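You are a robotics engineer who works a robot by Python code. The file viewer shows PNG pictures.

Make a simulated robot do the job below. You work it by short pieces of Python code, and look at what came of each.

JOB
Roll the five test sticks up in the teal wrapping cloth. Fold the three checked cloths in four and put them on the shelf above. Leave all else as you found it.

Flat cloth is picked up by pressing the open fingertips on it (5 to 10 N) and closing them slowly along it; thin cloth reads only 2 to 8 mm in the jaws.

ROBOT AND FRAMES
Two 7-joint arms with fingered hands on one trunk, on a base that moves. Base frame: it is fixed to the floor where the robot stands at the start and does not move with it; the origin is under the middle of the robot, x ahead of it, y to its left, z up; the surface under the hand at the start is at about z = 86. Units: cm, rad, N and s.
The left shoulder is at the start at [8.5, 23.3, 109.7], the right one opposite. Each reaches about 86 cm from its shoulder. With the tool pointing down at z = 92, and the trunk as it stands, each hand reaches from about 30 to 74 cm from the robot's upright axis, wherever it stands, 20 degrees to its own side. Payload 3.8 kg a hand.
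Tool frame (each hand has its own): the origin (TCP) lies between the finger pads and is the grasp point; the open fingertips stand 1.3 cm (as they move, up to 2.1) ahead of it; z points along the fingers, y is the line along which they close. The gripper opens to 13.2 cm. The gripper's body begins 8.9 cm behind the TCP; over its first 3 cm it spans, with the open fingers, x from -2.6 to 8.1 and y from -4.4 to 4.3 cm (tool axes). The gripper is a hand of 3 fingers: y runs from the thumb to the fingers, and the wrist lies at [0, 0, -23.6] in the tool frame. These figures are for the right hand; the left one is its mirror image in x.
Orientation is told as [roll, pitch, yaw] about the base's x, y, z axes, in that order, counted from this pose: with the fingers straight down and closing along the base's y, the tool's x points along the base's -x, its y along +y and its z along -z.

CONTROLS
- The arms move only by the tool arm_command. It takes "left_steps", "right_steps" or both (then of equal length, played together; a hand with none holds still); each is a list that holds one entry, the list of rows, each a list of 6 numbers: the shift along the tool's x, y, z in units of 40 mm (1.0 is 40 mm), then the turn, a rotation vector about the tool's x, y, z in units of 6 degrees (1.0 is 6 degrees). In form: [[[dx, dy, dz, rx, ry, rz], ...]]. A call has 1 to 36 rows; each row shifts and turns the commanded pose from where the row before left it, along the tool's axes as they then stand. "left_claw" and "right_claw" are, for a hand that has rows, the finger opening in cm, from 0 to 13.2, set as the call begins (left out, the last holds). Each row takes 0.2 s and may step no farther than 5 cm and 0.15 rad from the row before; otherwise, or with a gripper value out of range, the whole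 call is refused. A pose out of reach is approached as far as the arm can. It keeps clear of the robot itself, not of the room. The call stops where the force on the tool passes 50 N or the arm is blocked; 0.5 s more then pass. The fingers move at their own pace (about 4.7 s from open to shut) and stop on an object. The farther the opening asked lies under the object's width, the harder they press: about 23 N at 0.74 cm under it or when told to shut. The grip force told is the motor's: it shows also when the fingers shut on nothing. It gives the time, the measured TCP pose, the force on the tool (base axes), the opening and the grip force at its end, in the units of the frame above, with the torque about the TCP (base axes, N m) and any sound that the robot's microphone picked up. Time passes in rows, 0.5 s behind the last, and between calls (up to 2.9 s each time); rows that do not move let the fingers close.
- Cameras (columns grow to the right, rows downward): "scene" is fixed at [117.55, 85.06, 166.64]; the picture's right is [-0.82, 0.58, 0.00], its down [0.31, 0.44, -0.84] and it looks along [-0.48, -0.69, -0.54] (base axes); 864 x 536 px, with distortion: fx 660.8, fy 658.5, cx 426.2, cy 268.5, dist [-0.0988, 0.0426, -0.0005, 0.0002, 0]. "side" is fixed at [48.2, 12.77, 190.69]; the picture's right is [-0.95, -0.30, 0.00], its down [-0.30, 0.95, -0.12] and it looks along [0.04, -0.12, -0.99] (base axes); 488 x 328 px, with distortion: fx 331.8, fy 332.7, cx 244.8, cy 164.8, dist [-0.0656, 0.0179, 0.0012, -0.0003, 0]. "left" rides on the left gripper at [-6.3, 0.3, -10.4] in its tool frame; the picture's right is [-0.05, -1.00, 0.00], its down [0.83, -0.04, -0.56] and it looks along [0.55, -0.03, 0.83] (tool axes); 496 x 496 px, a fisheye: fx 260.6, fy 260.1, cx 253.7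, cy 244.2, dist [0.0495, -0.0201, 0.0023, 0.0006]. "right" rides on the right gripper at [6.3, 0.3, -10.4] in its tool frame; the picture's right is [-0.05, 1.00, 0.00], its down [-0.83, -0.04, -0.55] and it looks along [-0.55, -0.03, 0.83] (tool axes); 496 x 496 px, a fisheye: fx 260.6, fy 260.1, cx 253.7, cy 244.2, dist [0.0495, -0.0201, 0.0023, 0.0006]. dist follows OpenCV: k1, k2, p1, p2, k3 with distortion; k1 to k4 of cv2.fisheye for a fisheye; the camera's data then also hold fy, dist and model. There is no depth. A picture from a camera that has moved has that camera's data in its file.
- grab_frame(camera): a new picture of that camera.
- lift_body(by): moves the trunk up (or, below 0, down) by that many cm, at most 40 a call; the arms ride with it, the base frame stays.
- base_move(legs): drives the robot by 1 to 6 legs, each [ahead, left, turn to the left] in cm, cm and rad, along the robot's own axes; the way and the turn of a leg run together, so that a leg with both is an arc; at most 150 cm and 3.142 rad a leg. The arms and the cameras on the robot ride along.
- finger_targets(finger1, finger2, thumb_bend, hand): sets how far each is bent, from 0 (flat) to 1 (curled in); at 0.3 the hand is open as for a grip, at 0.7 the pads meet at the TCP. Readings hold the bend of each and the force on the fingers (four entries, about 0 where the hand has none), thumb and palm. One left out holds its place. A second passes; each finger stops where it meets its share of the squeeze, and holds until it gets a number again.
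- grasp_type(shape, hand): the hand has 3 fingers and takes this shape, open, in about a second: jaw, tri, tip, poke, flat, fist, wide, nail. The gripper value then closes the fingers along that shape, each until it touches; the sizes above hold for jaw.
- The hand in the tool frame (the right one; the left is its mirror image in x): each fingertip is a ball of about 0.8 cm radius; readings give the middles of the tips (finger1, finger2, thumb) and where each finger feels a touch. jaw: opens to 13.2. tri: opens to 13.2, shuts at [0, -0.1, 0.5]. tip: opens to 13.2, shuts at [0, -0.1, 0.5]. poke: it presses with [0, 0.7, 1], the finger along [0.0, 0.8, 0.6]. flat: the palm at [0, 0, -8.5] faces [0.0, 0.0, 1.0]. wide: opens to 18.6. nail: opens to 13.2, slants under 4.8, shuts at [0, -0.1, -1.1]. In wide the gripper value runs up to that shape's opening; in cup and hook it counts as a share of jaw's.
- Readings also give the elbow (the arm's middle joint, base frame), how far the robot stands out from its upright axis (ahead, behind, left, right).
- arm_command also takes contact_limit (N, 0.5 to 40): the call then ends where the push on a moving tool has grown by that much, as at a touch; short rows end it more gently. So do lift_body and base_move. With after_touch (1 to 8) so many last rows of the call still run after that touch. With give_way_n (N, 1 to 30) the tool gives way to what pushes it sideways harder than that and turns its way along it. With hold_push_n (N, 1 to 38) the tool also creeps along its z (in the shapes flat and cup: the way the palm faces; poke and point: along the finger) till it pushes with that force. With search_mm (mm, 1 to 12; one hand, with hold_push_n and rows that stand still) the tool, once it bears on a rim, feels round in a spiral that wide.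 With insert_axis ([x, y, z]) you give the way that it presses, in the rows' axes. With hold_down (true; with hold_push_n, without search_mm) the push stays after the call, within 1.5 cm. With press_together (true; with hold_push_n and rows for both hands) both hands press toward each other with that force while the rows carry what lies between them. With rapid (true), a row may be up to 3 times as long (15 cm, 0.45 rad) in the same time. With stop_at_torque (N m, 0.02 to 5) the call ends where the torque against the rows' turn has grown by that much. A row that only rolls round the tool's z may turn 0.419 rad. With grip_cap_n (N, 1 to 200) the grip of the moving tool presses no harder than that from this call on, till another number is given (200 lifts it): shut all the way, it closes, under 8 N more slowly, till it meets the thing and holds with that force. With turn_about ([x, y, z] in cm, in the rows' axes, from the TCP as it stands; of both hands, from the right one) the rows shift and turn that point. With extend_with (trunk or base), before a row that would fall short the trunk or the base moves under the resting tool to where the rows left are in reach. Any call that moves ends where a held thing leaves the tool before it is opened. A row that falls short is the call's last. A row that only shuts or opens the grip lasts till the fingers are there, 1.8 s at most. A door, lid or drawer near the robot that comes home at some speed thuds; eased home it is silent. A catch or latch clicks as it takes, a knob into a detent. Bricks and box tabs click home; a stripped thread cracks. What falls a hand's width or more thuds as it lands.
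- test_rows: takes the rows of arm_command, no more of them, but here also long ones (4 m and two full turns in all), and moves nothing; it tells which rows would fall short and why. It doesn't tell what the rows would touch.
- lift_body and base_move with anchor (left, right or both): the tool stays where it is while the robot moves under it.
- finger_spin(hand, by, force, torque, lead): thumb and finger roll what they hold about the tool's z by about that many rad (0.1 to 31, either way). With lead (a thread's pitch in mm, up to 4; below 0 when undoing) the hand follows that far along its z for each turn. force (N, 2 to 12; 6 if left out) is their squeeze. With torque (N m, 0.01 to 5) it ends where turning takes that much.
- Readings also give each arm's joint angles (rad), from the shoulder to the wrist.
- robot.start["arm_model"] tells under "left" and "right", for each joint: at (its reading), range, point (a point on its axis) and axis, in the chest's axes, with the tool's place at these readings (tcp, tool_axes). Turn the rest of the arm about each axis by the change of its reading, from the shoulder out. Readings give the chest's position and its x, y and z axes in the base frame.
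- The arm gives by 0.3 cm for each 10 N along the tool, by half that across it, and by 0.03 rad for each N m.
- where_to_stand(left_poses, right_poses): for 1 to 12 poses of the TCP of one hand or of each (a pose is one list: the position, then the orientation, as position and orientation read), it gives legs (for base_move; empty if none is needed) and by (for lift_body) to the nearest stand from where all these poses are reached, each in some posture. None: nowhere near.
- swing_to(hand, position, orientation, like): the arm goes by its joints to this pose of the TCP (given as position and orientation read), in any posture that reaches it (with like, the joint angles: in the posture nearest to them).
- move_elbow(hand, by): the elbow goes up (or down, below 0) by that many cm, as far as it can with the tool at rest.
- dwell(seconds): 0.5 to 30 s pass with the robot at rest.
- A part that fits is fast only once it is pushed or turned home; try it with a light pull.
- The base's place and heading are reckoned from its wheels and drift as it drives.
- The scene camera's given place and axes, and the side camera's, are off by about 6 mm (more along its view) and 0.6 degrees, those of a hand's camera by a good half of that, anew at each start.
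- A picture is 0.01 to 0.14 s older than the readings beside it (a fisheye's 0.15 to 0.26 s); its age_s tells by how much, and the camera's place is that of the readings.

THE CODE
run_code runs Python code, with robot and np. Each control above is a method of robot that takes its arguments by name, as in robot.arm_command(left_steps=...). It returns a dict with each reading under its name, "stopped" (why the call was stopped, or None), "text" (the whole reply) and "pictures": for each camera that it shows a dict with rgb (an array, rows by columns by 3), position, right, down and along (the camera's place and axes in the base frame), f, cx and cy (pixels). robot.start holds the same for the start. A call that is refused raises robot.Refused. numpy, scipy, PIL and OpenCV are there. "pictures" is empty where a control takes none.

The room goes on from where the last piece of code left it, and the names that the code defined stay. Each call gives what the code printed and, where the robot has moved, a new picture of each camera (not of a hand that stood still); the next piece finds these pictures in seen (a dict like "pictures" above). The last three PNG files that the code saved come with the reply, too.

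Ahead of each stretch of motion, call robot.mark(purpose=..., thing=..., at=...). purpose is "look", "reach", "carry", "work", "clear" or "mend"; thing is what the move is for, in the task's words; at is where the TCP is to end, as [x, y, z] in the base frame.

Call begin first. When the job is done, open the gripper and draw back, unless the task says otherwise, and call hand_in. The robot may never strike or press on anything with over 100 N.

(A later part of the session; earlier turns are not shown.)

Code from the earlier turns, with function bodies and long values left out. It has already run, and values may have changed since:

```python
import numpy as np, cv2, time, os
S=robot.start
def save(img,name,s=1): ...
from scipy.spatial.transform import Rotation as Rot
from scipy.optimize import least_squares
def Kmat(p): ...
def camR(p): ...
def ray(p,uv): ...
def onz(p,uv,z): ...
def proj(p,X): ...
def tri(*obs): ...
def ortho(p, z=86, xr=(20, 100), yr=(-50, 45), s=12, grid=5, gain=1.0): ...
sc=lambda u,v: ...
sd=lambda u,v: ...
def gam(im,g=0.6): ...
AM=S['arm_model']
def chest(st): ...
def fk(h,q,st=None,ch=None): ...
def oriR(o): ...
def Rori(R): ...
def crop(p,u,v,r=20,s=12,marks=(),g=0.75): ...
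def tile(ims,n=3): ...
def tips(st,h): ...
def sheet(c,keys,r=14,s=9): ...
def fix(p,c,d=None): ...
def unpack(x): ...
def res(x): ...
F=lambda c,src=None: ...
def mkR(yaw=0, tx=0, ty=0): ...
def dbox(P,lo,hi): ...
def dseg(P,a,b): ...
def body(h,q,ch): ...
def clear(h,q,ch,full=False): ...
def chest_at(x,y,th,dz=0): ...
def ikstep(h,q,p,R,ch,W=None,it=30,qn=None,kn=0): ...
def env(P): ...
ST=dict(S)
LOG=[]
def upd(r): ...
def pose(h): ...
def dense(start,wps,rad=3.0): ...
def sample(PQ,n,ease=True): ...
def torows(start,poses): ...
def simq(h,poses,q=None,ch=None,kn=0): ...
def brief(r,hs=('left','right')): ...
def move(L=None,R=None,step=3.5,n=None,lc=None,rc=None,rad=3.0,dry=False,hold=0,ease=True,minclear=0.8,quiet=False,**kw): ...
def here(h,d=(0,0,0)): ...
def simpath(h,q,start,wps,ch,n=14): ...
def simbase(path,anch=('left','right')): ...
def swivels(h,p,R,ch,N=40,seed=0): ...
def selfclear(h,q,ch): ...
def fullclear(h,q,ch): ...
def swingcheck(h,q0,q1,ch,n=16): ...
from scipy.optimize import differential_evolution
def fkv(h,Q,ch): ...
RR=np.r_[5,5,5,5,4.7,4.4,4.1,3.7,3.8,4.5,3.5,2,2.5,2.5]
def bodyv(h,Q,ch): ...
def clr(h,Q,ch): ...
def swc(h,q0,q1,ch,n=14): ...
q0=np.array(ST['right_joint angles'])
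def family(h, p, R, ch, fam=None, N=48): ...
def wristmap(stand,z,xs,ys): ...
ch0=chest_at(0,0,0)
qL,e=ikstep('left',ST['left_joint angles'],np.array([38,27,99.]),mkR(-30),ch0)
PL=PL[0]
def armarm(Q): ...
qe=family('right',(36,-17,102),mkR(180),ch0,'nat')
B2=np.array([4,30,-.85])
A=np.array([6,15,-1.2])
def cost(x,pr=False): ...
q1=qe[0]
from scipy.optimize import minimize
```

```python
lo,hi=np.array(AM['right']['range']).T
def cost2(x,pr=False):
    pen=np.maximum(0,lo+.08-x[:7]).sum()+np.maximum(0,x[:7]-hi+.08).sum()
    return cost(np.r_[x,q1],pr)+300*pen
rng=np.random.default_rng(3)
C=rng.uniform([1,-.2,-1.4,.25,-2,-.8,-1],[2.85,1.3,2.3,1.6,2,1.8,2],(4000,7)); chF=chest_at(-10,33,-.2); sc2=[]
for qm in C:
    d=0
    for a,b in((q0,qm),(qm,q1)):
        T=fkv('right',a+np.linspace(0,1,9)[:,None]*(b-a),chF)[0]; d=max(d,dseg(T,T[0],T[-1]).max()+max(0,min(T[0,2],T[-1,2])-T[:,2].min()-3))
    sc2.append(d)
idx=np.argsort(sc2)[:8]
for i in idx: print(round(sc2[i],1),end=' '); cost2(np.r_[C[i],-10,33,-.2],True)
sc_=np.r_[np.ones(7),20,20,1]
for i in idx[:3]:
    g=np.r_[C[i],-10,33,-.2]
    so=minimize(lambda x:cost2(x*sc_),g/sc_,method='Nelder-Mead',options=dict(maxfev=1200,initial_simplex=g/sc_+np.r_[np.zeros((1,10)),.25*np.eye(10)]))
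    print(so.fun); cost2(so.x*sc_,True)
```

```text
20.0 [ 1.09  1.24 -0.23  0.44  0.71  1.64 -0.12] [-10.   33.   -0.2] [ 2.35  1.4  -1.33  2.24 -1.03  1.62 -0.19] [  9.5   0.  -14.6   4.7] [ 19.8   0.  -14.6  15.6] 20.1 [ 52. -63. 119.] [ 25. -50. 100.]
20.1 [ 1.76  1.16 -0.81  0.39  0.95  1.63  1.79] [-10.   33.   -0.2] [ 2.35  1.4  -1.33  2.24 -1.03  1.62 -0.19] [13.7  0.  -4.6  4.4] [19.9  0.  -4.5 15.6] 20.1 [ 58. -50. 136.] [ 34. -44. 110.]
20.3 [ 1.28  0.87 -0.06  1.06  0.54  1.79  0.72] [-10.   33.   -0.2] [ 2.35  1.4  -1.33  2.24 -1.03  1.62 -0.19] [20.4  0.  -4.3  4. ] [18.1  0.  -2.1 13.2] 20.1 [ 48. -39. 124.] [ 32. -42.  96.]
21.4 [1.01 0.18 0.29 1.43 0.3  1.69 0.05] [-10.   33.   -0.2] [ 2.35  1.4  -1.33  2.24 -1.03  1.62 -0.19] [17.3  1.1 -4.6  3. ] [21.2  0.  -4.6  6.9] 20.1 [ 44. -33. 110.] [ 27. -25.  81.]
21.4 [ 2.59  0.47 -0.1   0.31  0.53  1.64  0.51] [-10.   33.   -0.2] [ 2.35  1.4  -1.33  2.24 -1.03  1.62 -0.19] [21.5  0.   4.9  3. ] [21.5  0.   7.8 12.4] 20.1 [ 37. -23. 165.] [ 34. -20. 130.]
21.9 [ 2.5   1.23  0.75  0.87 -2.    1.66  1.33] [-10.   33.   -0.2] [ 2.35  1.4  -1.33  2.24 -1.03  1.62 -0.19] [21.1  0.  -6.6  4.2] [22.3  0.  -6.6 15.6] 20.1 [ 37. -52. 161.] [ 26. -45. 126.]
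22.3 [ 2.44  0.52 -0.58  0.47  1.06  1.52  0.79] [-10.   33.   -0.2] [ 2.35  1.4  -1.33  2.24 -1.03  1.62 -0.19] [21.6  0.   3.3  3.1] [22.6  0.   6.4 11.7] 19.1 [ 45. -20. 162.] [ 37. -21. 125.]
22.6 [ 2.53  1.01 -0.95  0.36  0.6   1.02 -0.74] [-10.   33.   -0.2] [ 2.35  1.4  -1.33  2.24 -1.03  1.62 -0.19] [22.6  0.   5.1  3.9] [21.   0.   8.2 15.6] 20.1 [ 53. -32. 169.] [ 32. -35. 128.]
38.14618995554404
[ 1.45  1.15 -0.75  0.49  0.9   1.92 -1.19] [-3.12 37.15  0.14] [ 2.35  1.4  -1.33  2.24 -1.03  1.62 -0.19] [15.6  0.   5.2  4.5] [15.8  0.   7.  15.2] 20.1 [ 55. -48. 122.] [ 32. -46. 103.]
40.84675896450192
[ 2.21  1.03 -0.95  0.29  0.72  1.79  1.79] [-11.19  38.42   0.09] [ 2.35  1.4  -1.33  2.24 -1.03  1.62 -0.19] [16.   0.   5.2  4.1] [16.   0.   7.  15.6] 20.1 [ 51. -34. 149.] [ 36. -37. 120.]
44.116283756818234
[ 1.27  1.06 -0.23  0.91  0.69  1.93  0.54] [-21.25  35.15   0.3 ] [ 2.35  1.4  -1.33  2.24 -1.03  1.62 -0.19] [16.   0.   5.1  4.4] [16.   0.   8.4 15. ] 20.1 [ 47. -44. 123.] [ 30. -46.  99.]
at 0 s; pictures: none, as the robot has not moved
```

```python
Fs=np.array([-12,29,-.05]); chF=chest_at(*Fs)
qL,e=ikstep('left',ST['left_joint angles'],np.array([38,27,104.]),mkR(-30),ch0); PL=bodyv('left',qL,ch0)[0][0]
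def chain(qs,pr=False):
    pen=0; L=0
    for a,b in zip(qs[:-1],qs[1:]):
        v=swc('right',a,b,chF,12); aa=armarm(a+np.linspace(0,1,6)[:,None]*(b-a))
        pen+=max(0,v[0]-17)+max(0,v[1]-3)+max(0,5.2-v[2])+max(0,3-v[3])+max(0,8-aa)+30*(np.maximum(0,lo+.1-b).sum()+np.maximum(0,b-hi+.1).sum())
        T=fkv('right',a+np.linspace(0,1,12)[:,None]*(b-a),chF)[0]; l=np.linalg.norm(np.diff(T,axis=0),axis=1).sum(); L+=l/20+np.abs(b-a).max()+.2*np.abs(b-a).sum()
        if pr: print('  ',b.round(2),np.round(v,1),round(aa,1),'len',round(l),'tcp',T[-1].round(0),'elb',fk('right',b,ch=chF)[2][3].round(0))
    return 10*pen+L
def nm(f,g,k=.25,it=1500):
    for _ in range(2): g=minimize(f,g,method='Nelder-Mead',options=dict(maxfev=it,adaptive=True,initial_simplex=g+np.r_[np.zeros((1,len(g))),k*np.eye(len(g))])).x
    return g
q1=np.array([2.2,1.35,-1.15,2.24,-1.06,1.7,-0.15])
for g in ([1.45,1.15,-.75,.49,.9,1.85,0.],[1.27,1.06,-.23,.91,.69,1.9,.54]):
    x=nm(lambda x:chain([q0,x,q1]),np.array(g),it=600); print('two',chain([q0,x,q1],True))
x=nm(lambda x:chain([q0,x[:7],x[7:],q1]),np.array([2.2,0,1.9,.8,1.0,.3,1, 1.8,.6,-1,.8,-1,.3,.3]),it=900); print('three',chain([q0,x[:7],x[7:],q1],True))
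```

```text
[ 1.7   0.91 -0.64  0.64  0.87  1.91  1.13] [17.   0.  -0.6  3.6] 19.6 len 88 tcp [ 41. -10. 131.] elb [ 23. -11. 106.]
   [ 2.2   1.35 -1.15  2.24 -1.06  1.7  -0.15] [16.9  0.   0.2 14.7] 24.3 len 57 tcp [ 23.  10. 102.] elb [ 15. -18. 120.]
two 123.3512255644217
   [ 1.28  0.86 -0.41  0.91  0.88  1.91  0.69] [17.   0.  -2.6  3.6] 19.6 len 83 tcp [ 39. -14. 118.] elb [ 19. -14.  95.]
   [ 2.2   1.35 -1.15  2.24 -1.06  1.7  -0.15] [17.2  0.   0.9 13.3] 24.1 len 56 tcp [ 23.  10. 102.] elb [ 15. -18. 120.]
two 137.90459195219773
   [ 2.73  0.74  1.28  0.14 -0.61  0.62  0.13] [15.5  0.   5.3  3. ] 19.6 len 96 tcp [ 40. -23. 172.] elb [ 17.  -4. 132.]
   [ 2.87  0.89  0.94  0.45 -1.93  1.91  0.17] [11.8  0.   8.1 15.5] 45.8 len 43 tcp [ 18.  -1. 166.] elb [ 12.  -7. 135.]
   [ 2.2   1.35 -1.15  2.24 -1.06  1.7  -0.15] [14.1  0.   3.7 15.3] 27.4 len 76 tcp [ 23.  10. 102.] elb [ 15. -18. 120.]
three 34.70028514734963
at 0 s; pictures: none, as the robot has not moved
```

```python
Fs=np.array([-10,30,0.]); chF=chest_at(*Fs)
q1=np.array([2.2,1.35,-1.15,2.24,-1.06,1.7,-0.15])
g=np.array([2.05,0.35,2.0,0.35,1.0,0.2,1.0, 2.0,0.4,-1.0,0.35,-1.0,0.2,0.1]); print(chain([q0,g[:7],g[7:],q1],True))
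x=nm(lambda x:chain([q0,x[:7],x[7:],q1])+2*np.abs(x-g).sum(),g,k=.1,it=700); print('three',chain([q0,x[:7],x[7:],q1],True)); X3=x.copy()
q1f=q1+np.array([0,0,0,0,np.pi,0,0]); q1f[5]*=-1
g=np.array([2.0,0.35,.6,0.35,1.6,0.,.6]); print(chain([q0,g,q1f],True))
x=nm(lambda x:chain([q0,x,q1f])+2*np.abs(x-g).sum(),g,k=.1,it=500); print('two flipped',chain([q0,x,q1f],True))
```

```text
[2.05 0.35 2.   0.35 1.   0.2  1.  ] [2.8 0.  6.5 2.6] 19.6 len 46 tcp [ 82.  -6. 104.] elb [ 31.   7. 109.]
   [ 2.    0.4  -1.    0.35 -1.    0.2   0.1 ] [25.   0.   5.2 11.2] 34.7 len 72 tcp [ 80.  30. 110.] elb [ 31.  10. 109.]
   [ 2.2   1.35 -1.15  2.24 -1.06  1.7  -0.15] [16.9  0.  -1.7 12.3] 17.8 len 71 tcp [ 26.  13. 102.] elb [ 20. -15. 120.]
172.5519216955423
   [2.05 0.52 1.88 0.14 1.   0.2  0.94] [3.5 0.  5.3 2.8] 19.6 len 50 tcp [ 83.  -9. 110.] elb [ 30.   1. 111.]
   [ 2.87  0.4  -0.91  0.16 -1.    0.2   0.1 ] [13.7  0.   5.3  8.9] 34.0 len 88 tcp [ 50.  33. 173.] elb [ 18.  15. 135.]
   [ 2.2   1.35 -1.15  2.24 -1.06  1.7  -0.15] [15.3  0.  -0.7 10.2] 17.6 len 87 tcp [ 26.  13. 102.] elb [ 20. -15. 120.]
three 81.34524416266505
   [2.   0.35 0.6  0.35 1.6  0.   0.6 ] [13.9  0.   6.5  2.7] 19.6 len 71 tcp [ 83.   7. 124.] elb [ 31.   8. 111.]
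   [ 2.2   1.35 -1.15  2.24  2.08 -1.7  -0.15] [42.6  0.  -1.5 13. ] 18.4 len 123 tcp [ 26.  13. 102.] elb [ 20. -15. 120.]
343.39675696259695
   [ 2.7   0.81  0.29  0.14  1.29 -0.7   0.6 ] [17.   0.   6.5  3.1] 19.6 len 115 tcp [ 56.   1. 168.] elb [ 20.  -1. 133.]
   [ 2.2   1.35 -1.15  2.24  2.08 -1.7  -0.15] [16.9  0.  -0.4 13. ] 24.7 len 96 tcp [ 26.  13. 102.] elb [ 20. -15. 120.]
two flipped 74.0887312072604
at 0 s; pictures: none, as the robot has not moved
```

```python
qs=family('right',(31,-22,103),mkR(150),ch0,'nat')
for q in qs:
    print(q.round(2),fk('right',q,ch=ch0)[2][3].round(1),[np.round(clr('right',q,chest_at(*s))[:2],1).ravel() for s in(B2,A,(B2+A)/2)])
q1=qs[1]
def setF(f):
    global chF; chF=chest_at(*f)
def c2(x,k,g,pr=False):
    setF(np.r_[x[-3:-1]*20,x[-1]]); qq=[q0]+[x[7*i:7*i+7] for i in range(k)]+[q1]
    if pr: print('F',(x[-3:-1]*20).round(1),x[-1].round(2))
    f=x[-3:-1]*20
    return chain(qq,pr)+.15*(np.linalg.norm(f)+np.linalg.norm(f-B2[:2]))+1.5*np.abs(x-g).sum()
g=np.array([1.9,0.45,2.0,0.35,0.1,-0.7,.8, 1.9,0.5,-1.0,0.35,-.1,-0.7,.3, -.9,1.6,0]); print(c2(g,2,g,True))
x=nm(lambda x:c2(x,2,g),g,k=.1,it=700); print('three',c2(x,2,g,True)); X3=x.copy()
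g=np.array([1.9,0.45,.5,0.35,0,-0.7,.6, -.9,1.6,0]); print(c2(g,1,g,True))
x=nm(lambda x:c2(x,1,g),g,k=.15,it=500); print('two',c2(x,1,g,True)); X2=x.copy()
```

```text
[ 2.4   1.63 -1.29  2.39 -0.93  1.66  0.28] [ 21.7 -50.1 122.1] [array([ 8.2, 15.2]), array([ 2.8, 15.2]), array([ 5.1, 15.2])]
[ 1.98  1.54 -0.79  2.38 -0.94  1.8   0.39] [ 24.7 -50.  118.1] [array([ 6.1, 15.2]), array([ 0.7, 15.2]), array([ 2.6, 15.2])]
[ 2.94  1.62 -1.92  2.39 -0.92  1.53  0.18] [ 18.8 -49.3 126.1] [array([10.8, 15.2]), array([ 2.8, 15.2]), array([ 7.9, 15.2])]
F [-18.  32.] 0.0
   [ 1.9   0.45  2.    0.35  0.1  -0.7   0.8 ] [8.2 0.1 5.7 2.7] 19.6 len 57 tcp [ 73.   2. 102.] elb [ 22.   4. 105.]
   [ 1.9   0.5  -1.    0.35 -0.1  -0.7   0.3 ] [ 0.3  0.   8.2 12.7] 38.1 len 2 tcp [ 74.   2. 104.] elb [ 23.   8. 107.]
   [ 1.98  1.54 -0.79  2.38 -0.94  1.8   0.39] [36.3  0.   5.2 13.8] 20.0 len 108 tcp [ 13.  10. 103.] elb [  7. -18. 118.]
224.29887588513714
F [-18.   31.9] 0.0
   [ 1.9   0.63  2.    0.22  0.11 -0.67  0.8 ] [5.2 0.  5.3 3. ] 19.6 len 58 tcp [ 72.  -7. 107.] elb [ 21.  -2. 107.]
   [ 2.18  0.34 -1.07  0.49 -0.6  -0.26  0.3 ] [12.1  0.3  5.7  9.9] 26.7 len 59 tcp [ 67.  39. 129.] elb [ 22.  16. 115.]
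   [ 1.98  1.54 -0.79  2.38 -0.94  1.8   0.39] [17.   0.   5.2 11.4] 17.0 len 80 tcp [ 13.  10. 103.] elb [  7. -18. 118.]
three 32.6715108567008
F [-18.  32.] 0.0
   [ 1.9   0.45  0.5   0.35  0.   -0.7   0.6 ] [38.6  0.   5.8  2.8] 19.6 len 113 tcp [ 74.   4. 103.] elb [ 23.   6. 109.]
   [ 1.98  1.54 -0.79  2.38 -0.94  1.8   0.39] [57.6  0.   5.1 12.9] 23.9 len 163 tcp [ 13.  10. 103.] elb [  7. -18. 118.]
655.7076130331951
F [-22.1  32.4] 0.21
   [ 2.82  1.2   0.89  0.14 -2.04  1.16  0.28] [17.   0.   5.2  3.6] 19.6 len 126 tcp [ 32.  -8. 170.] elb [  9.  -5. 131.]
   [ 1.98  1.54 -0.79  2.38 -0.94  1.8   0.39] [17.   0.   5.2 15.2] 33.6 len 100 tcp [ 13.  17. 103.] elb [ 13. -11. 118.]
two 40.22196098107793
at 0 s; pictures: none, as the robot has not moved
```

```python
A=np.array([6,17,-1.25]); q1=np.array([2.2,1.55,-1.05,2.36,-0.95,1.72,0.3]); print(fk('right',q1,ch=ch0)[0],[np.round(clr('right',q1,chest_at(*s))[:2],1).ravel() for s in(B2,A,(B2+A)/2)])
def c3(x,pr=False):
    pen=max(0,.42-x[3])+max(0,.42-x[10])+max(0,x[5]+.4)+max(0,.35-abs(x[12]))
    return c2(x,2,g,pr)+100*pen
best=None
for g in (np.array([1.95,0.55,2.0,0.45,0.1,-0.7,.8, 2.1,0.4,-1.1,0.5,-.6,-0.4,.3, -.9,1.6,0]),np.array([1.95,0.45,1.6,0.45,0.,-0.9,.8, 2.0,0.6,-1.1,0.45,-.6,0.4,.3, -.9,1.6,0])):
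    x=nm(c3,g,k=.1,it=900); v=c3(x,True); print(v)
    if best is None or v<best[0]: best=(v,x.copy())
```

```text
[ 31.998 -20.815 103.35 ] [array([ 6.8, 15.2]), array([ 4.8, 15.2]), array([ 5. , 15.2])]
F [-17.8  32. ] 0.05
   [ 1.93  0.59  2.    0.42  0.11 -0.7   0.8 ] [3.9 0.  5.2 2.9] 19.6 len 58 tcp [ 74.  -7. 107.] elb [ 24.   2. 107.]
   [ 2.18  0.3  -1.1   0.51 -0.63 -0.36  0.3 ] [12.8  0.   5.2  9.4] 24.1 len 64 tcp [ 66.  45. 129.] elb [ 22.  19. 114.]
   [ 2.2   1.55 -1.05  2.36 -0.95  1.72  0.3 ] [17.   0.   5.2 10.9] 14.7 len 79 tcp [ 15.  13. 103.] elb [  9. -16. 121.]
31.110494409093754
F [-17.9  32.4] 0.04
   [ 1.97  0.59  1.6   0.42  0.11 -0.88  0.8 ] [12.3  0.   5.2  2.9] 19.6 len 72 tcp [ 73.  -2. 112.] elb [ 23.   3. 110.]
   [ 1.97  0.49 -1.09  0.42 -0.6   0.37  0.3 ] [16.7  0.   5.6 12.4] 37.3 len 61 tcp [ 70.  36. 108.] elb [ 24.  11. 109.]
   [ 2.2   1.55 -1.05  2.36 -0.95  1.72  0.3 ] [16.8  0.   5.2 13.5] 20.5 len 72 tcp [ 15.  13. 103.] elb [  8. -16. 121.]
31.072490310535684
at 0 s; pictures: none, as the robot has not moved
```

```python
SW=best[1] if False else x.copy()
robot.mark(purpose='reach',thing='orange test stick',at=[36.2,25.2,88])
r=move(L=[((37,24.5,96),mkR(-3.8)),((36.2,25.2,91),mkR(-3.8))],lc=3.2,n=14)
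print(ST['left_fingertips'],ST['left_bend'],ST['chest position'])
h,qa,ps,qb,c0,c1=LOG[-1]; print('minnorm pred',simq(h,ps,qa,c0)[-1][0].round(2))
```

```text
t 3.2 stopped: None 
  left [36.23, 25.12, 91.0] [-0.1  0.1 -3.6] F [-0.2, 0.0, 0.3] w 3.03 gf 0.1 elb [22.21, 51.3, 118.49] q [ 2.13  1.66 -1.52  2.39 -1.32  1.42 -0.46] (11.7, 'frz', 'hand')
  extra {"left joints allow a turn about the tool's z of": [2.443, -3.491]}
[[-1.12, 2.38, 0.51], [1.22, 2.41, 0.52], [0.03, -2.46, 0.56]] [0.61, 0.61, 0.61] [3.92, -0.01, 108.19]
minnorm pred [ 2.14  1.66 -1.53  2.4  -1.32  1.42 -0.47]
at 3 s; pictures: scene, left, side
```

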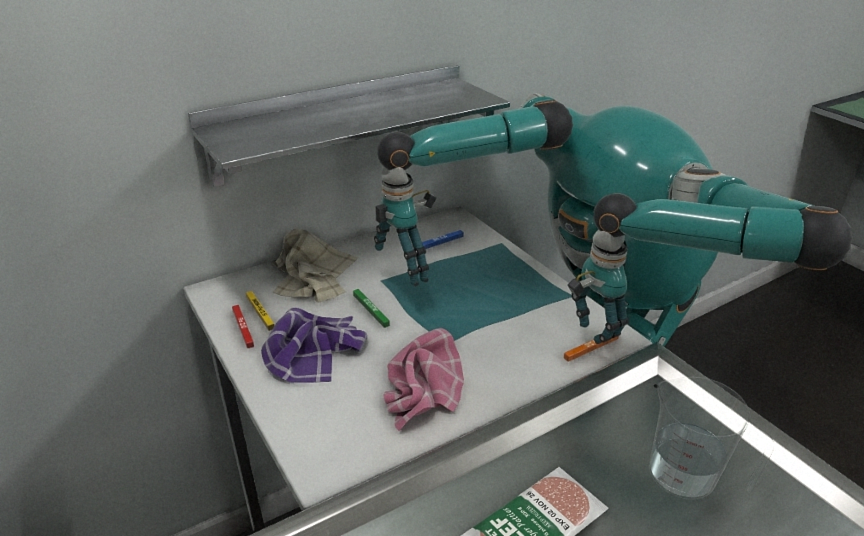

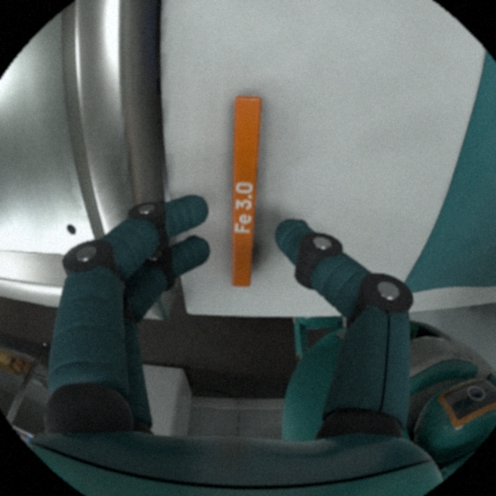

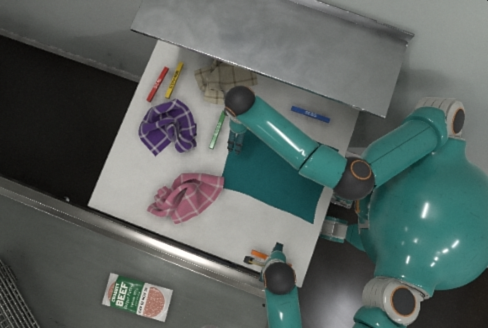

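```python
p=seen['left']; print(proj(p,tips(ST,'left')).round(1),proj(F('left',seen),tips(ST,'left')).round(1))
for pp in (p,F('left',seen)): print(onz(pp,[(248,98),(241.5,285)],87.42))
save(crop(p,245,225,r=70,s=7,marks=proj(p,tips(ST,'left'))),'a.png')
save(crop(F('scene',seen),598,325,r=40,s=10,marks=proj(F('scene',seen),tips(ST,'left'))),'b.png')
```

```text
[[205.  204.9]
 [206.6 246.5]
 [305.2 230.3]] [[191.5 207.7]
 [194.3 248.5]
 [291.1 232. ]]
[[42.053 25.4   87.42 ]
 [29.679 26.15  87.42 ]]
[[42.212 24.697 87.42 ]
 [29.782 25.443 87.42 ]]
at 3 s; pictures: a.png, b.png
```

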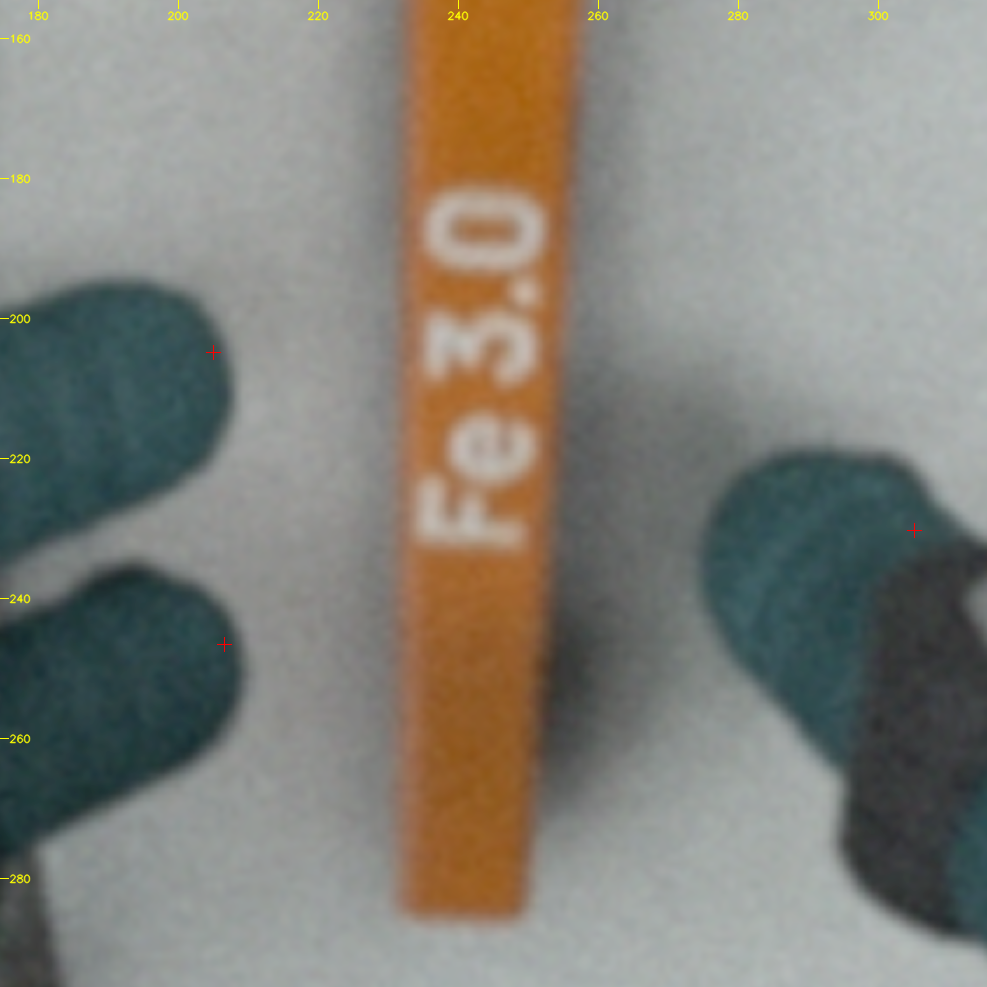

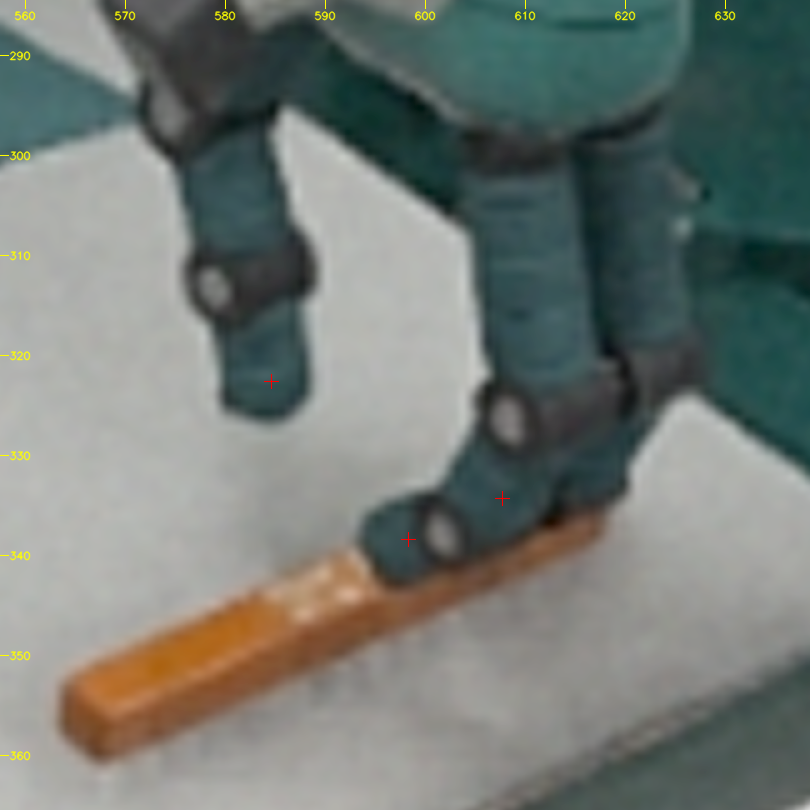

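```python
def grip(h,w,rows=3,**kw):
    r=upd(robot.arm_command(**{h+'_steps':[[[0.]*6]*rows],h+'_claw':w},**kw)); brief(r,(h,)); return r
S.update({"left joints allow a turn about the tool's z of":0,"right joints allow a turn about the tool's z of":0})
robot.mark(purpose='reach',thing='orange test stick',at=[36.1,25.1,87.5])
move(L=[((36.1,25.1,87.5),mkR(-3.5))],n=4,contact_limit=4)
grip('left',0,grip_cap_n=12)
print(ST['left_fingertips'],ST['left_finger forces'])
if 0.9<ST['left_grip_width']<1.8:
    robot.mark(purpose='carry',thing='orange test stick',at=[38,27,104])
    move(L=[here('left',(0,0,4)),((38,27,104),mkR(-30))])
```

```text
t 5.0 stopped: None 
  left [36.11, 25.11, 87.48] [ 0.2 -0.1 -3.7] F [-0.1, 0.3, 0.4] w 3.03 gf 0.2 elb [23.0, 51.19, 117.28] q [ 2.05  1.63 -1.56  2.42 -1.43  1.35 -0.43] (8.6, 'frz', 'hand')
t 6.7 stopped: None 
  left [36.13, 25.13, 87.5] [ 0.3 -0.1 -3.6] F [0.3, 0.2, 0.2] w 0.94 gf 12.2 elb [23.0, 51.19, 117.28] q [ 2.05  1.63 -1.56  2.42 -1.43  1.35 -0.42] (8.6, 'frz', 'hand')
  extra {'left_mean force': [0.2, 0.06, 0.42], 'left_touch': [[-1.17, 0.82, 0.51], [1.19, 0.76, 0.51], [0.04, -0.6, 0.38]], 'right_mean force': [0.04, 0.04, -0.06]}
[[-1.26, 1.41, 0.46], [1.19, 1.4, 0.51], [0.04, -1.26, 0.43]] [5.9, 5.8, 0.0, 0.1, 11.8, 0.1]
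t 8.5 stopped: None 
  left [37.94, 27.14, 104.06] [ -0.3  -0.1 -30. ] F [0.2, 0.2, -0.5] w 0.94 gf 11.4 elb [20.91, 50.91, 121.01] q [ 2.32  1.67 -1.34  2.15 -1.05  1.74 -1.06] (21.3, 'frz', 'upper')
  extra {'left_touch': [[-1.22, 0.73, 0.52], [1.23, 0.78, 0.48], [0.02, -0.63, 0.42]]}
at 8 s; pictures: scene, left, side
```

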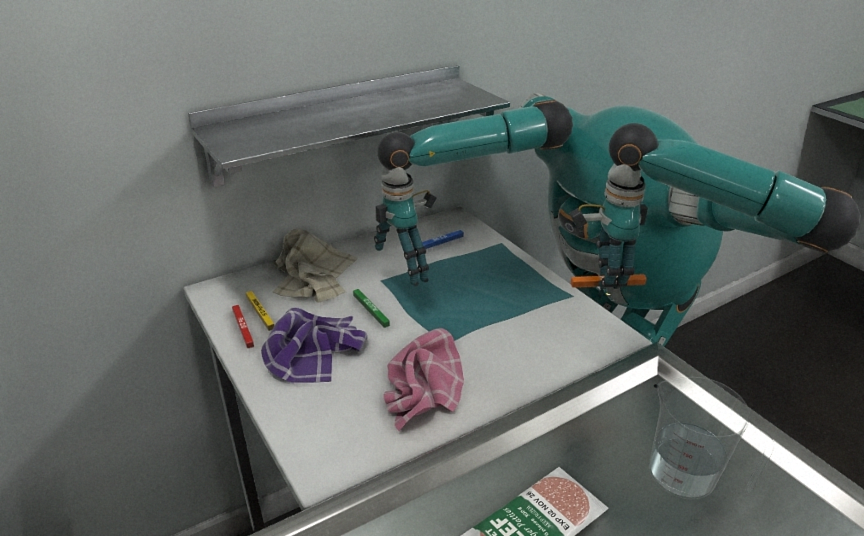

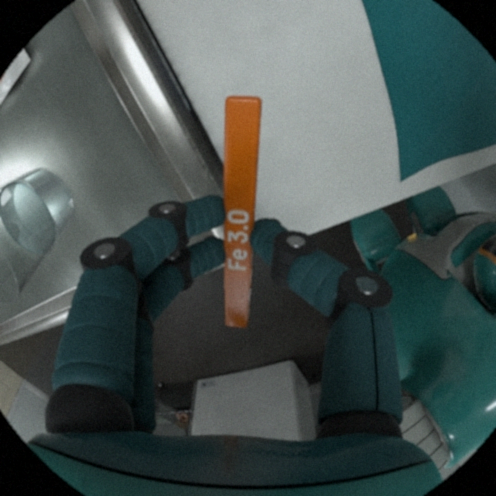

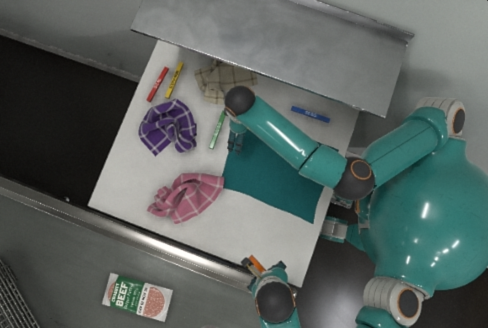

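```python
def goto(x,y,th,**kw):
    b=np.array(ST['robot x, y, heading']); d=th-b[2]; a=b[2]+d/2; v=np.array([x,y])-b[:2]
    k=1 if abs(d)<1e-3 else np.sin(d/2)/(d/2)
    leg=[float((np.cos(a)*v[0]+np.sin(a)*v[1])/k),float((-np.sin(a)*v[0]+np.cos(a)*v[1])/k),float(d)]
    r=upd(robot.base_move(legs=[leg],**kw)); print('base',ST['robot x, y, heading'],'chest',ST['chest position']); brief(r); return r
def ridecheck(tgt,anch=()):
    b0=np.array(ST['robot x, y, heading']); out={}
    for h in('left','right'):
        q=np.array(ST[h+'_joint angles']); p,R=pose(h); cs=[]
        for s in np.linspace(0,1,13):
            ch=chest_at(*(b0+s*(np.array(tgt)-b0)))
            if h in anch: q,e=ikstep(h,q,p,R,ch)
            cs.append(np.round(clr(h,q,ch)[0][0],1))
        print(h,np.array(cs),fk(h,q,ch=ch)[0].round(1),q.round(2))
ridecheck([-18,32.4,.04])
robot.mark(purpose='carry',thing='orange test stick; step clear of the shelf to free the right arm',at=[19,61,104])
r=goto(-18,32.4,.04)
```

```text
left [14.1 11.9 10.   8.5  7.5  7.2  7.5  8.4  9.9 11.7 13.9 14.6 15. ] [ 18.9  61.  103.9] [ 2.32  1.67 -1.34  2.15 -1.05  1.74 -1.06]
right [2.5 5.6 6.9 6.9 6.9 6.9 6.9 6.9 6.9 6.9 6.9 5.7 5. ] [38.7 24.9 94.5] [ 2.7  -0.31  2.38  1.43  1.21  1.46  1.14]
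base [-18.38, 32.8, 0.046] chest [-14.02, 32.76, 108.25]
t 12.2 stopped: None 
  left [18.84, 61.31, 104.04] [ -0.3  -0.1 -27.5] F [0.2, 0.4, -0.4] w 0.92 gf 12.4 elb [0.8, 84.3, 121.0] q [ 2.32  1.67 -1.34  2.15 -1.05  1.74 -1.06] (18.8, 'beak', 'cam')
  right [38.8, 25.24, 94.64] [0.4 0.2 2.4] F [0.0, 0.0, 0.0] w 13.19 gf 0.2 elb [10.41, 33.68, 120.69] q [ 2.7  -0.31  2.38  1.43  1.21  1.46  1.14] (15.1, 'frz', 'hand')
  extra {'left_touch': [[-1.18, 0.73, 0.55], [1.21, 0.86, 0.44], [-0.04, -0.66, 0.41]]}
at 12 s; pictures: scene, right, left, side
```

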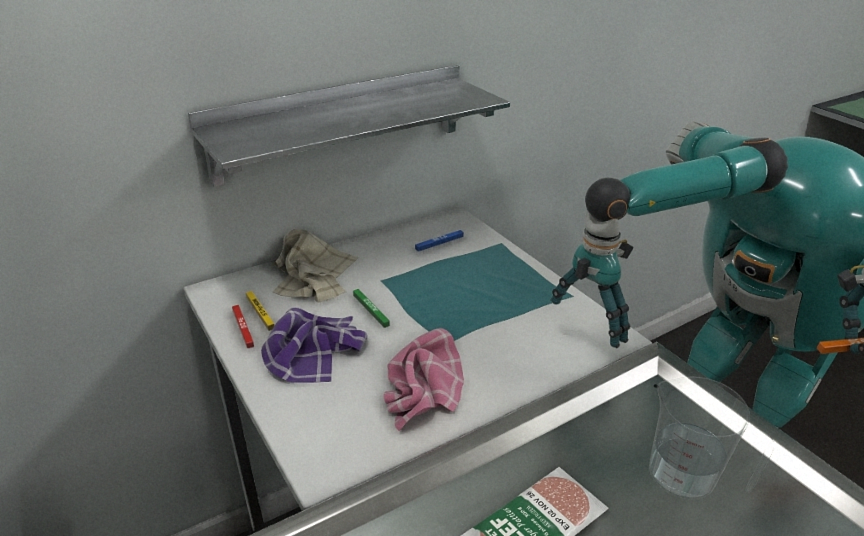

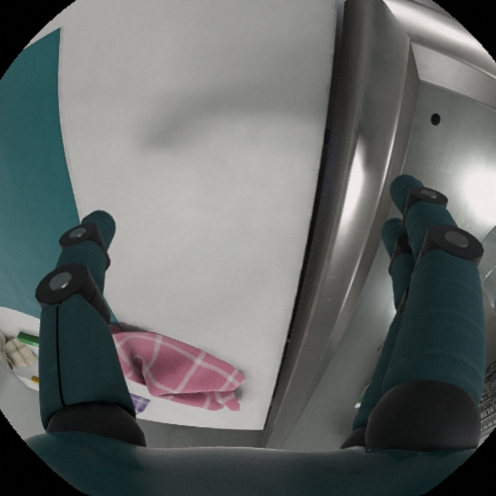

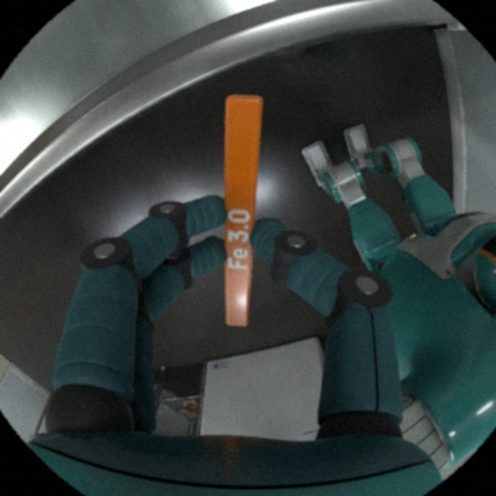

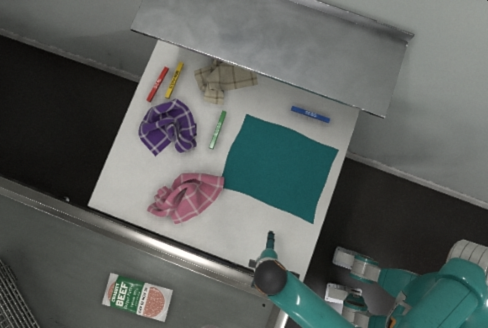

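```python
P1s={k:dict(v) for k,v in seen.items()}
x=SW; qa,qb=x[:7].copy(),x[7:14].copy(); chF=chest(ST); q0=np.array(ST['right_joint angles']); print(chain([q0,qa,qb,q1],True))
def ony(p,uv,y):
    d=ray(p,uv)[0]; return (p['position']+d*(y-p['position'][1])/d[1]).round(1)
for y in(13,16,19): print('hip disc',y,ony(F('scene'),(686,303),y),ony(F('scene'),(661,340),y))
save(crop(F('scene',seen),770,340,r=90,s=5,g=.5),'a.png'); save(crop(F('side',seen),390,280,r=70,s=6,g=.5),'b.png'); save(crop(F('left',seen),385,200,r=90,s=5,g=.5),'c.png')
```

```text
[ 1.97  0.59  1.6   0.42  0.11 -0.88  0.8 ] [12.3  0.   5.2  2.9] 19.6 len 72 tcp [ 73.  -1. 112.] elb [ 23.   3. 110.]
   [ 1.97  0.49 -1.09  0.42 -0.6   0.37  0.3 ] [16.7  0.   5.8 12.4] 37.3 len 61 tcp [ 70.  36. 109.] elb [ 24.  12. 109.]
   [ 2.2   1.55 -1.05  2.36 -0.95  1.72  0.3 ] [16.8  0.   5.3 13.5] 20.5 len 72 tcp [ 15.  13. 103.] elb [  9. -16. 121.]
21.545266119603234
hip disc 13 [-16.7  13.   67.3] [-9.3 13.  58.5]
hip disc 16 [-11.1  16.   71.4] [-4.1 16.  63. ]
hip disc 19 [-5.5 19.  75.6] [ 1.2 19.  67.5]
at 12 s; pictures: a.png, b.png, c.png
```

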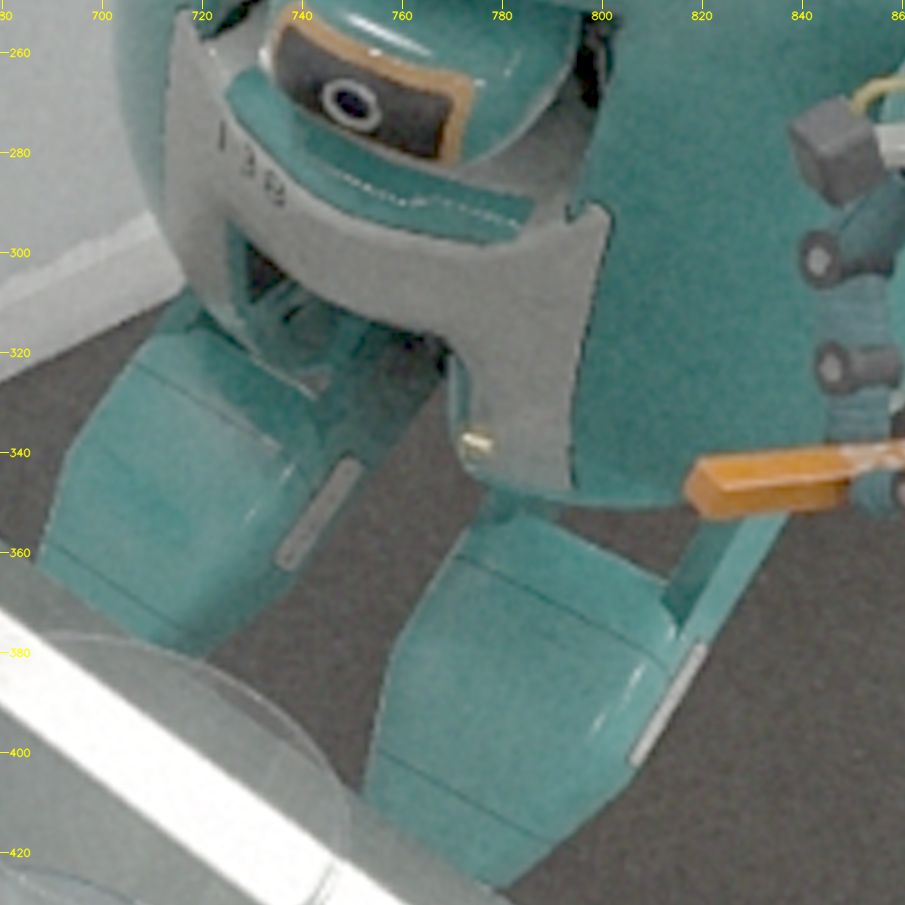

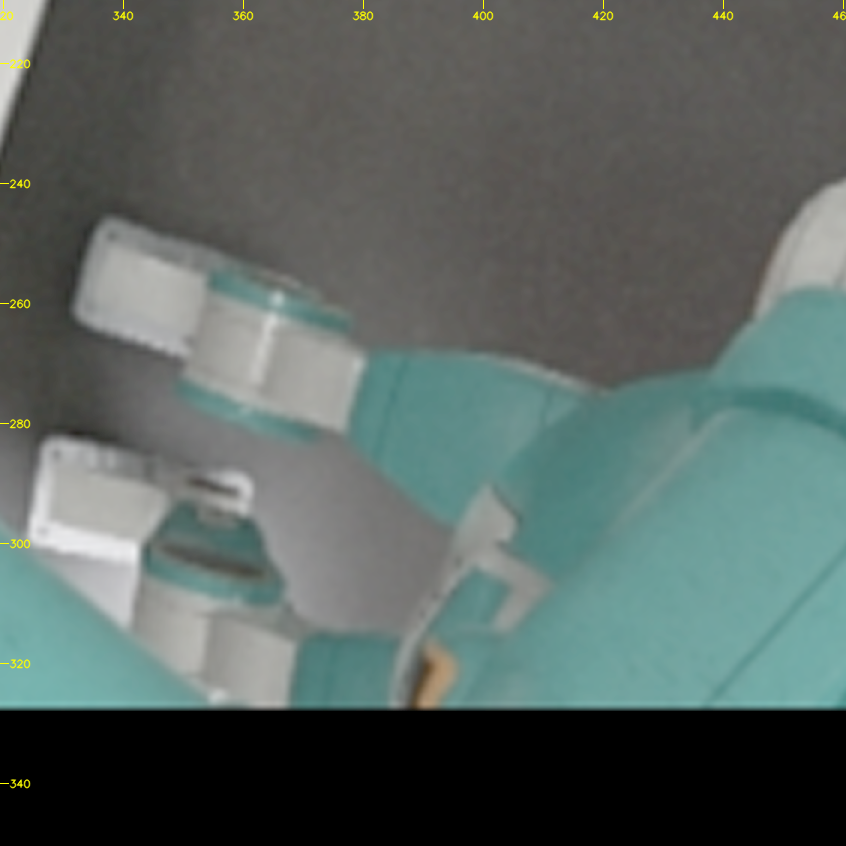

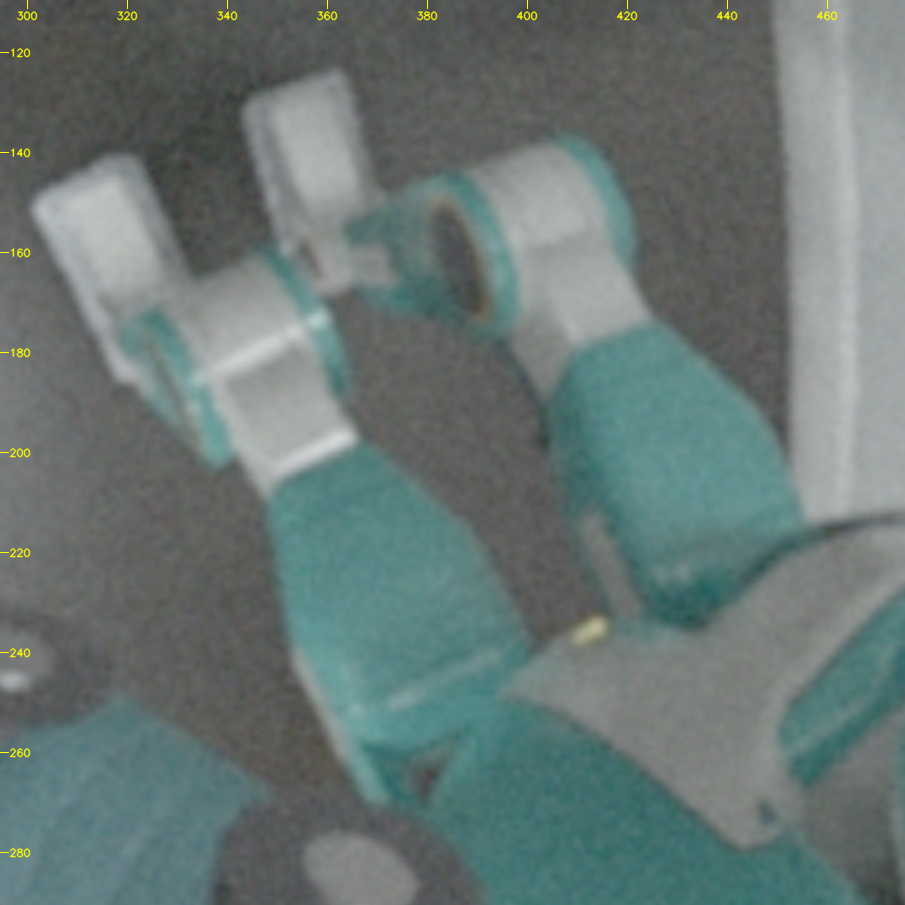

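```python
b=np.array(ST['robot x, y, heading']); Rb=Rot.from_euler('z',b[2]).as_matrix(); torob=lambda X:(Rb.T@(np.array(X)-[b[0],b[1],0])).round(1)
for nm_,a_,c_ in [('Rtoe',(337,245.5),(363,123)),('Ltoe',(324,300),(301,151)),('Rknee',(353,262),(398,140)),('Lknee',(343,312),(339,165))]:
    X_,e_=tri((F('side',seen),a_),(F('left',seen),c_)); print(nm_,torob(X_),e_)
def swing(h,q,**kw):
    t,R,_,_=fk(h,q,ST); r=upd(robot.swing_to(hand=h,position=[float(v) for v in t],orientation=[float(v) for v in Rori(R)],like=[float(v) for v in q],**kw)); brief(r,(h,)); return r
robot.mark(purpose='clear',thing='right arm: turn the elbow outward, out of the left hand\'s way',at=[15,13,103])
r=swing('right',qa); print(r['text'][:300])
chF=chest(ST); print(chain([np.array(ST['right_joint angles']),qb,q1],True))
```

```text
Rtoe [ 11.2 -15.4   2.2] [0.18, 0.18]
Ltoe [11.  15.3  1.5] [0.31, 0.31]
Rknee [ 13.4 -11.7  40.5] [0.05, 0.05]
Lknee [14.3  9.7 43.2] [0.21, 0.21]
t 15.9 stopped: None 
  right [72.62, -1.29, 112.29] [-88.2  53.4 111.6] F [-1.0, 0.1, 1.2] w 13.19 gf 0.1 elb [23.4, 3.01, 109.7] q [ 1.96  0.58  1.52  0.44  0.17 -0.89  0.82] (5.8, 'shelf', 'fore')
  extra {'left_touch': [[-1.18, 0.77, 0.45], [1.21, 0.77, 0.44], [0.03, -0.71, 0.4]]}
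time: 15.9
left_position: [18.83, 61.3, 104.05]
left_orientation: [-0.005, -0.002, -0.48]
left_force: [-0.2, 0.0, -0.3]
left_ft_torque: [0.01, -0.04, -0.02]
left_grip_width: 0.92
left_grip_force: 12.3
left_shape: jaw
left_bend: [0.67, 0.67, 0.68]
left_finger forces: [6.1, 6.1, 0.0, 0.1, 12.3, 0.1]
l
   [ 1.97  0.49 -1.09  0.42 -0.6   0.37  0.3 ] [16.3  0.   5.8 12.4] 37.3 len 59 tcp [ 70.  36. 109.] elb [ 24.  12. 109.]
   [ 2.2   1.55 -1.05  2.36 -0.95  1.72  0.3 ] [16.8  0.   5.3 13.5] 20.5 len 72 tcp [ 15.  13. 103.] elb [  9. -16. 121.]
13.149465106193926
at 16 s; pictures: scene, right, side
```

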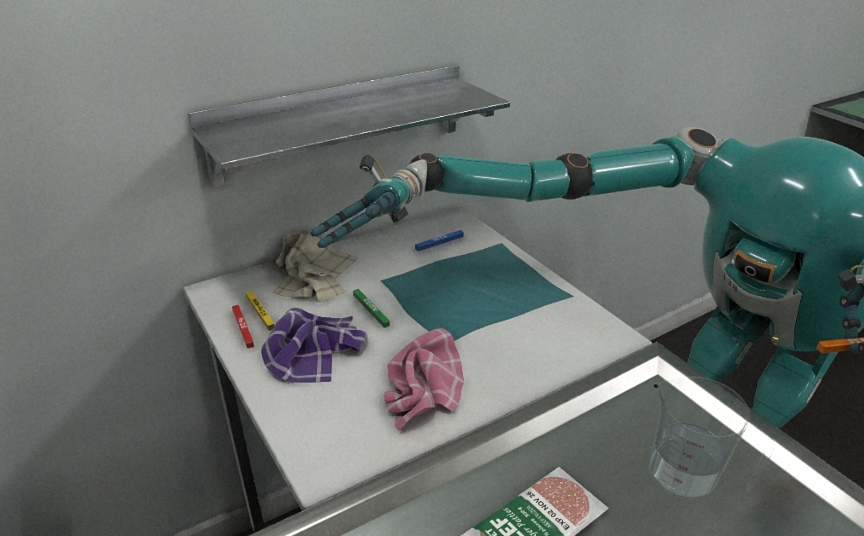

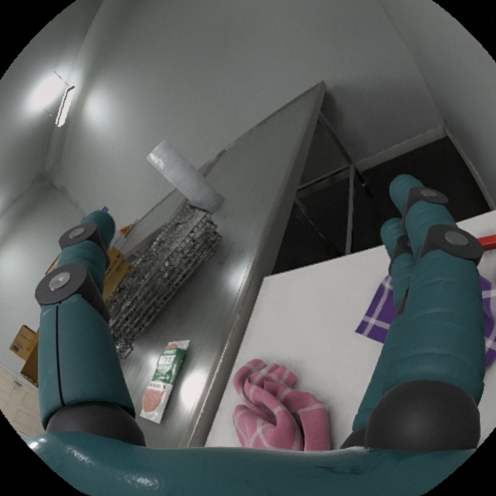

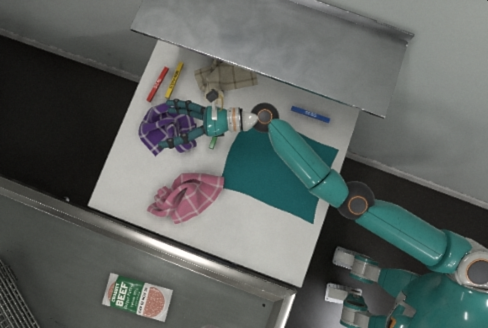

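```python
print('rack',onz(F('side',seen),[(0,260),(40,327)],88))
qc=np.array(ST['right_joint angles'])
T=np.r_[fkv('right',qc+np.linspace(0,1,6)[:,None]*(qb-qc),chF)[0],fkv('right',qb+np.linspace(0,1,7)[:,None]*(q1-qb),chF)[0]]; print(T.round(0))
assert not ((T[:,0]>78)&(T[:,1]>38)).any()
r=swing('right',qb)
v=swc('right',np.array(ST['right_joint angles']),q1,chest(ST)); print(v)
if v[0]<19 and v[2]>4: r=swing('right',q1)
```

```text
rack [[116.976  50.899  88.   ]
 [ 97.58   65.647  88.   ]]
[[ 73.  -1. 112.]
 [ 74.  -4. 114.]
 [ 75.  -1. 121.]
 [ 75.  10. 127.]
 [ 74.  25. 123.]
 [ 70.  36. 109.]
 [ 70.  36. 109.]
 [ 62.  40. 115.]
 [ 51.  41. 117.]
 [ 39.  38. 116.]
 [ 29.  32. 112.]
 [ 21.  23. 108.]
 [ 15.  13. 103.]]
t 21.0 stopped: None 
  right [70.03, 36.07, 108.53] [-51.2 -82.1  93.3] F [-0.6, -0.1, 1.3] w 13.19 gf 0.0 elb [24.01, 11.49, 109.1] q [ 1.97  0.5  -1.11  0.44 -0.6   0.36  0.32] (12.8, 'frz', 'cam')
  extra {'left_touch': [[-1.23, 0.88, 0.52], [1.28, 0.69, 0.48], [0.02, -0.73, 0.41]]}
(np.float64(16.586538057130905), np.float64(0.0), np.float64(5.240676327706101), np.float64(13.420304394951959))
t 24.8 stopped: None 
  right [14.91, 13.11, 103.44] [ -0.7   0.7 155.3] F [0.1, 0.2, -0.3] w 13.19 gf 0.1 elb [8.99, -15.49, 120.0] q [ 2.14  1.54 -0.98  2.36 -0.95  1.74  0.32] (10.2, 'shelf', 'upper')
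  extra {'left_touch': [[-1.19, 0.81, 0.55], [1.24, 0.71, 0.52], [0.03, -0.72, 0.42]]}
at 25 s; pictures: scene, right, side
```

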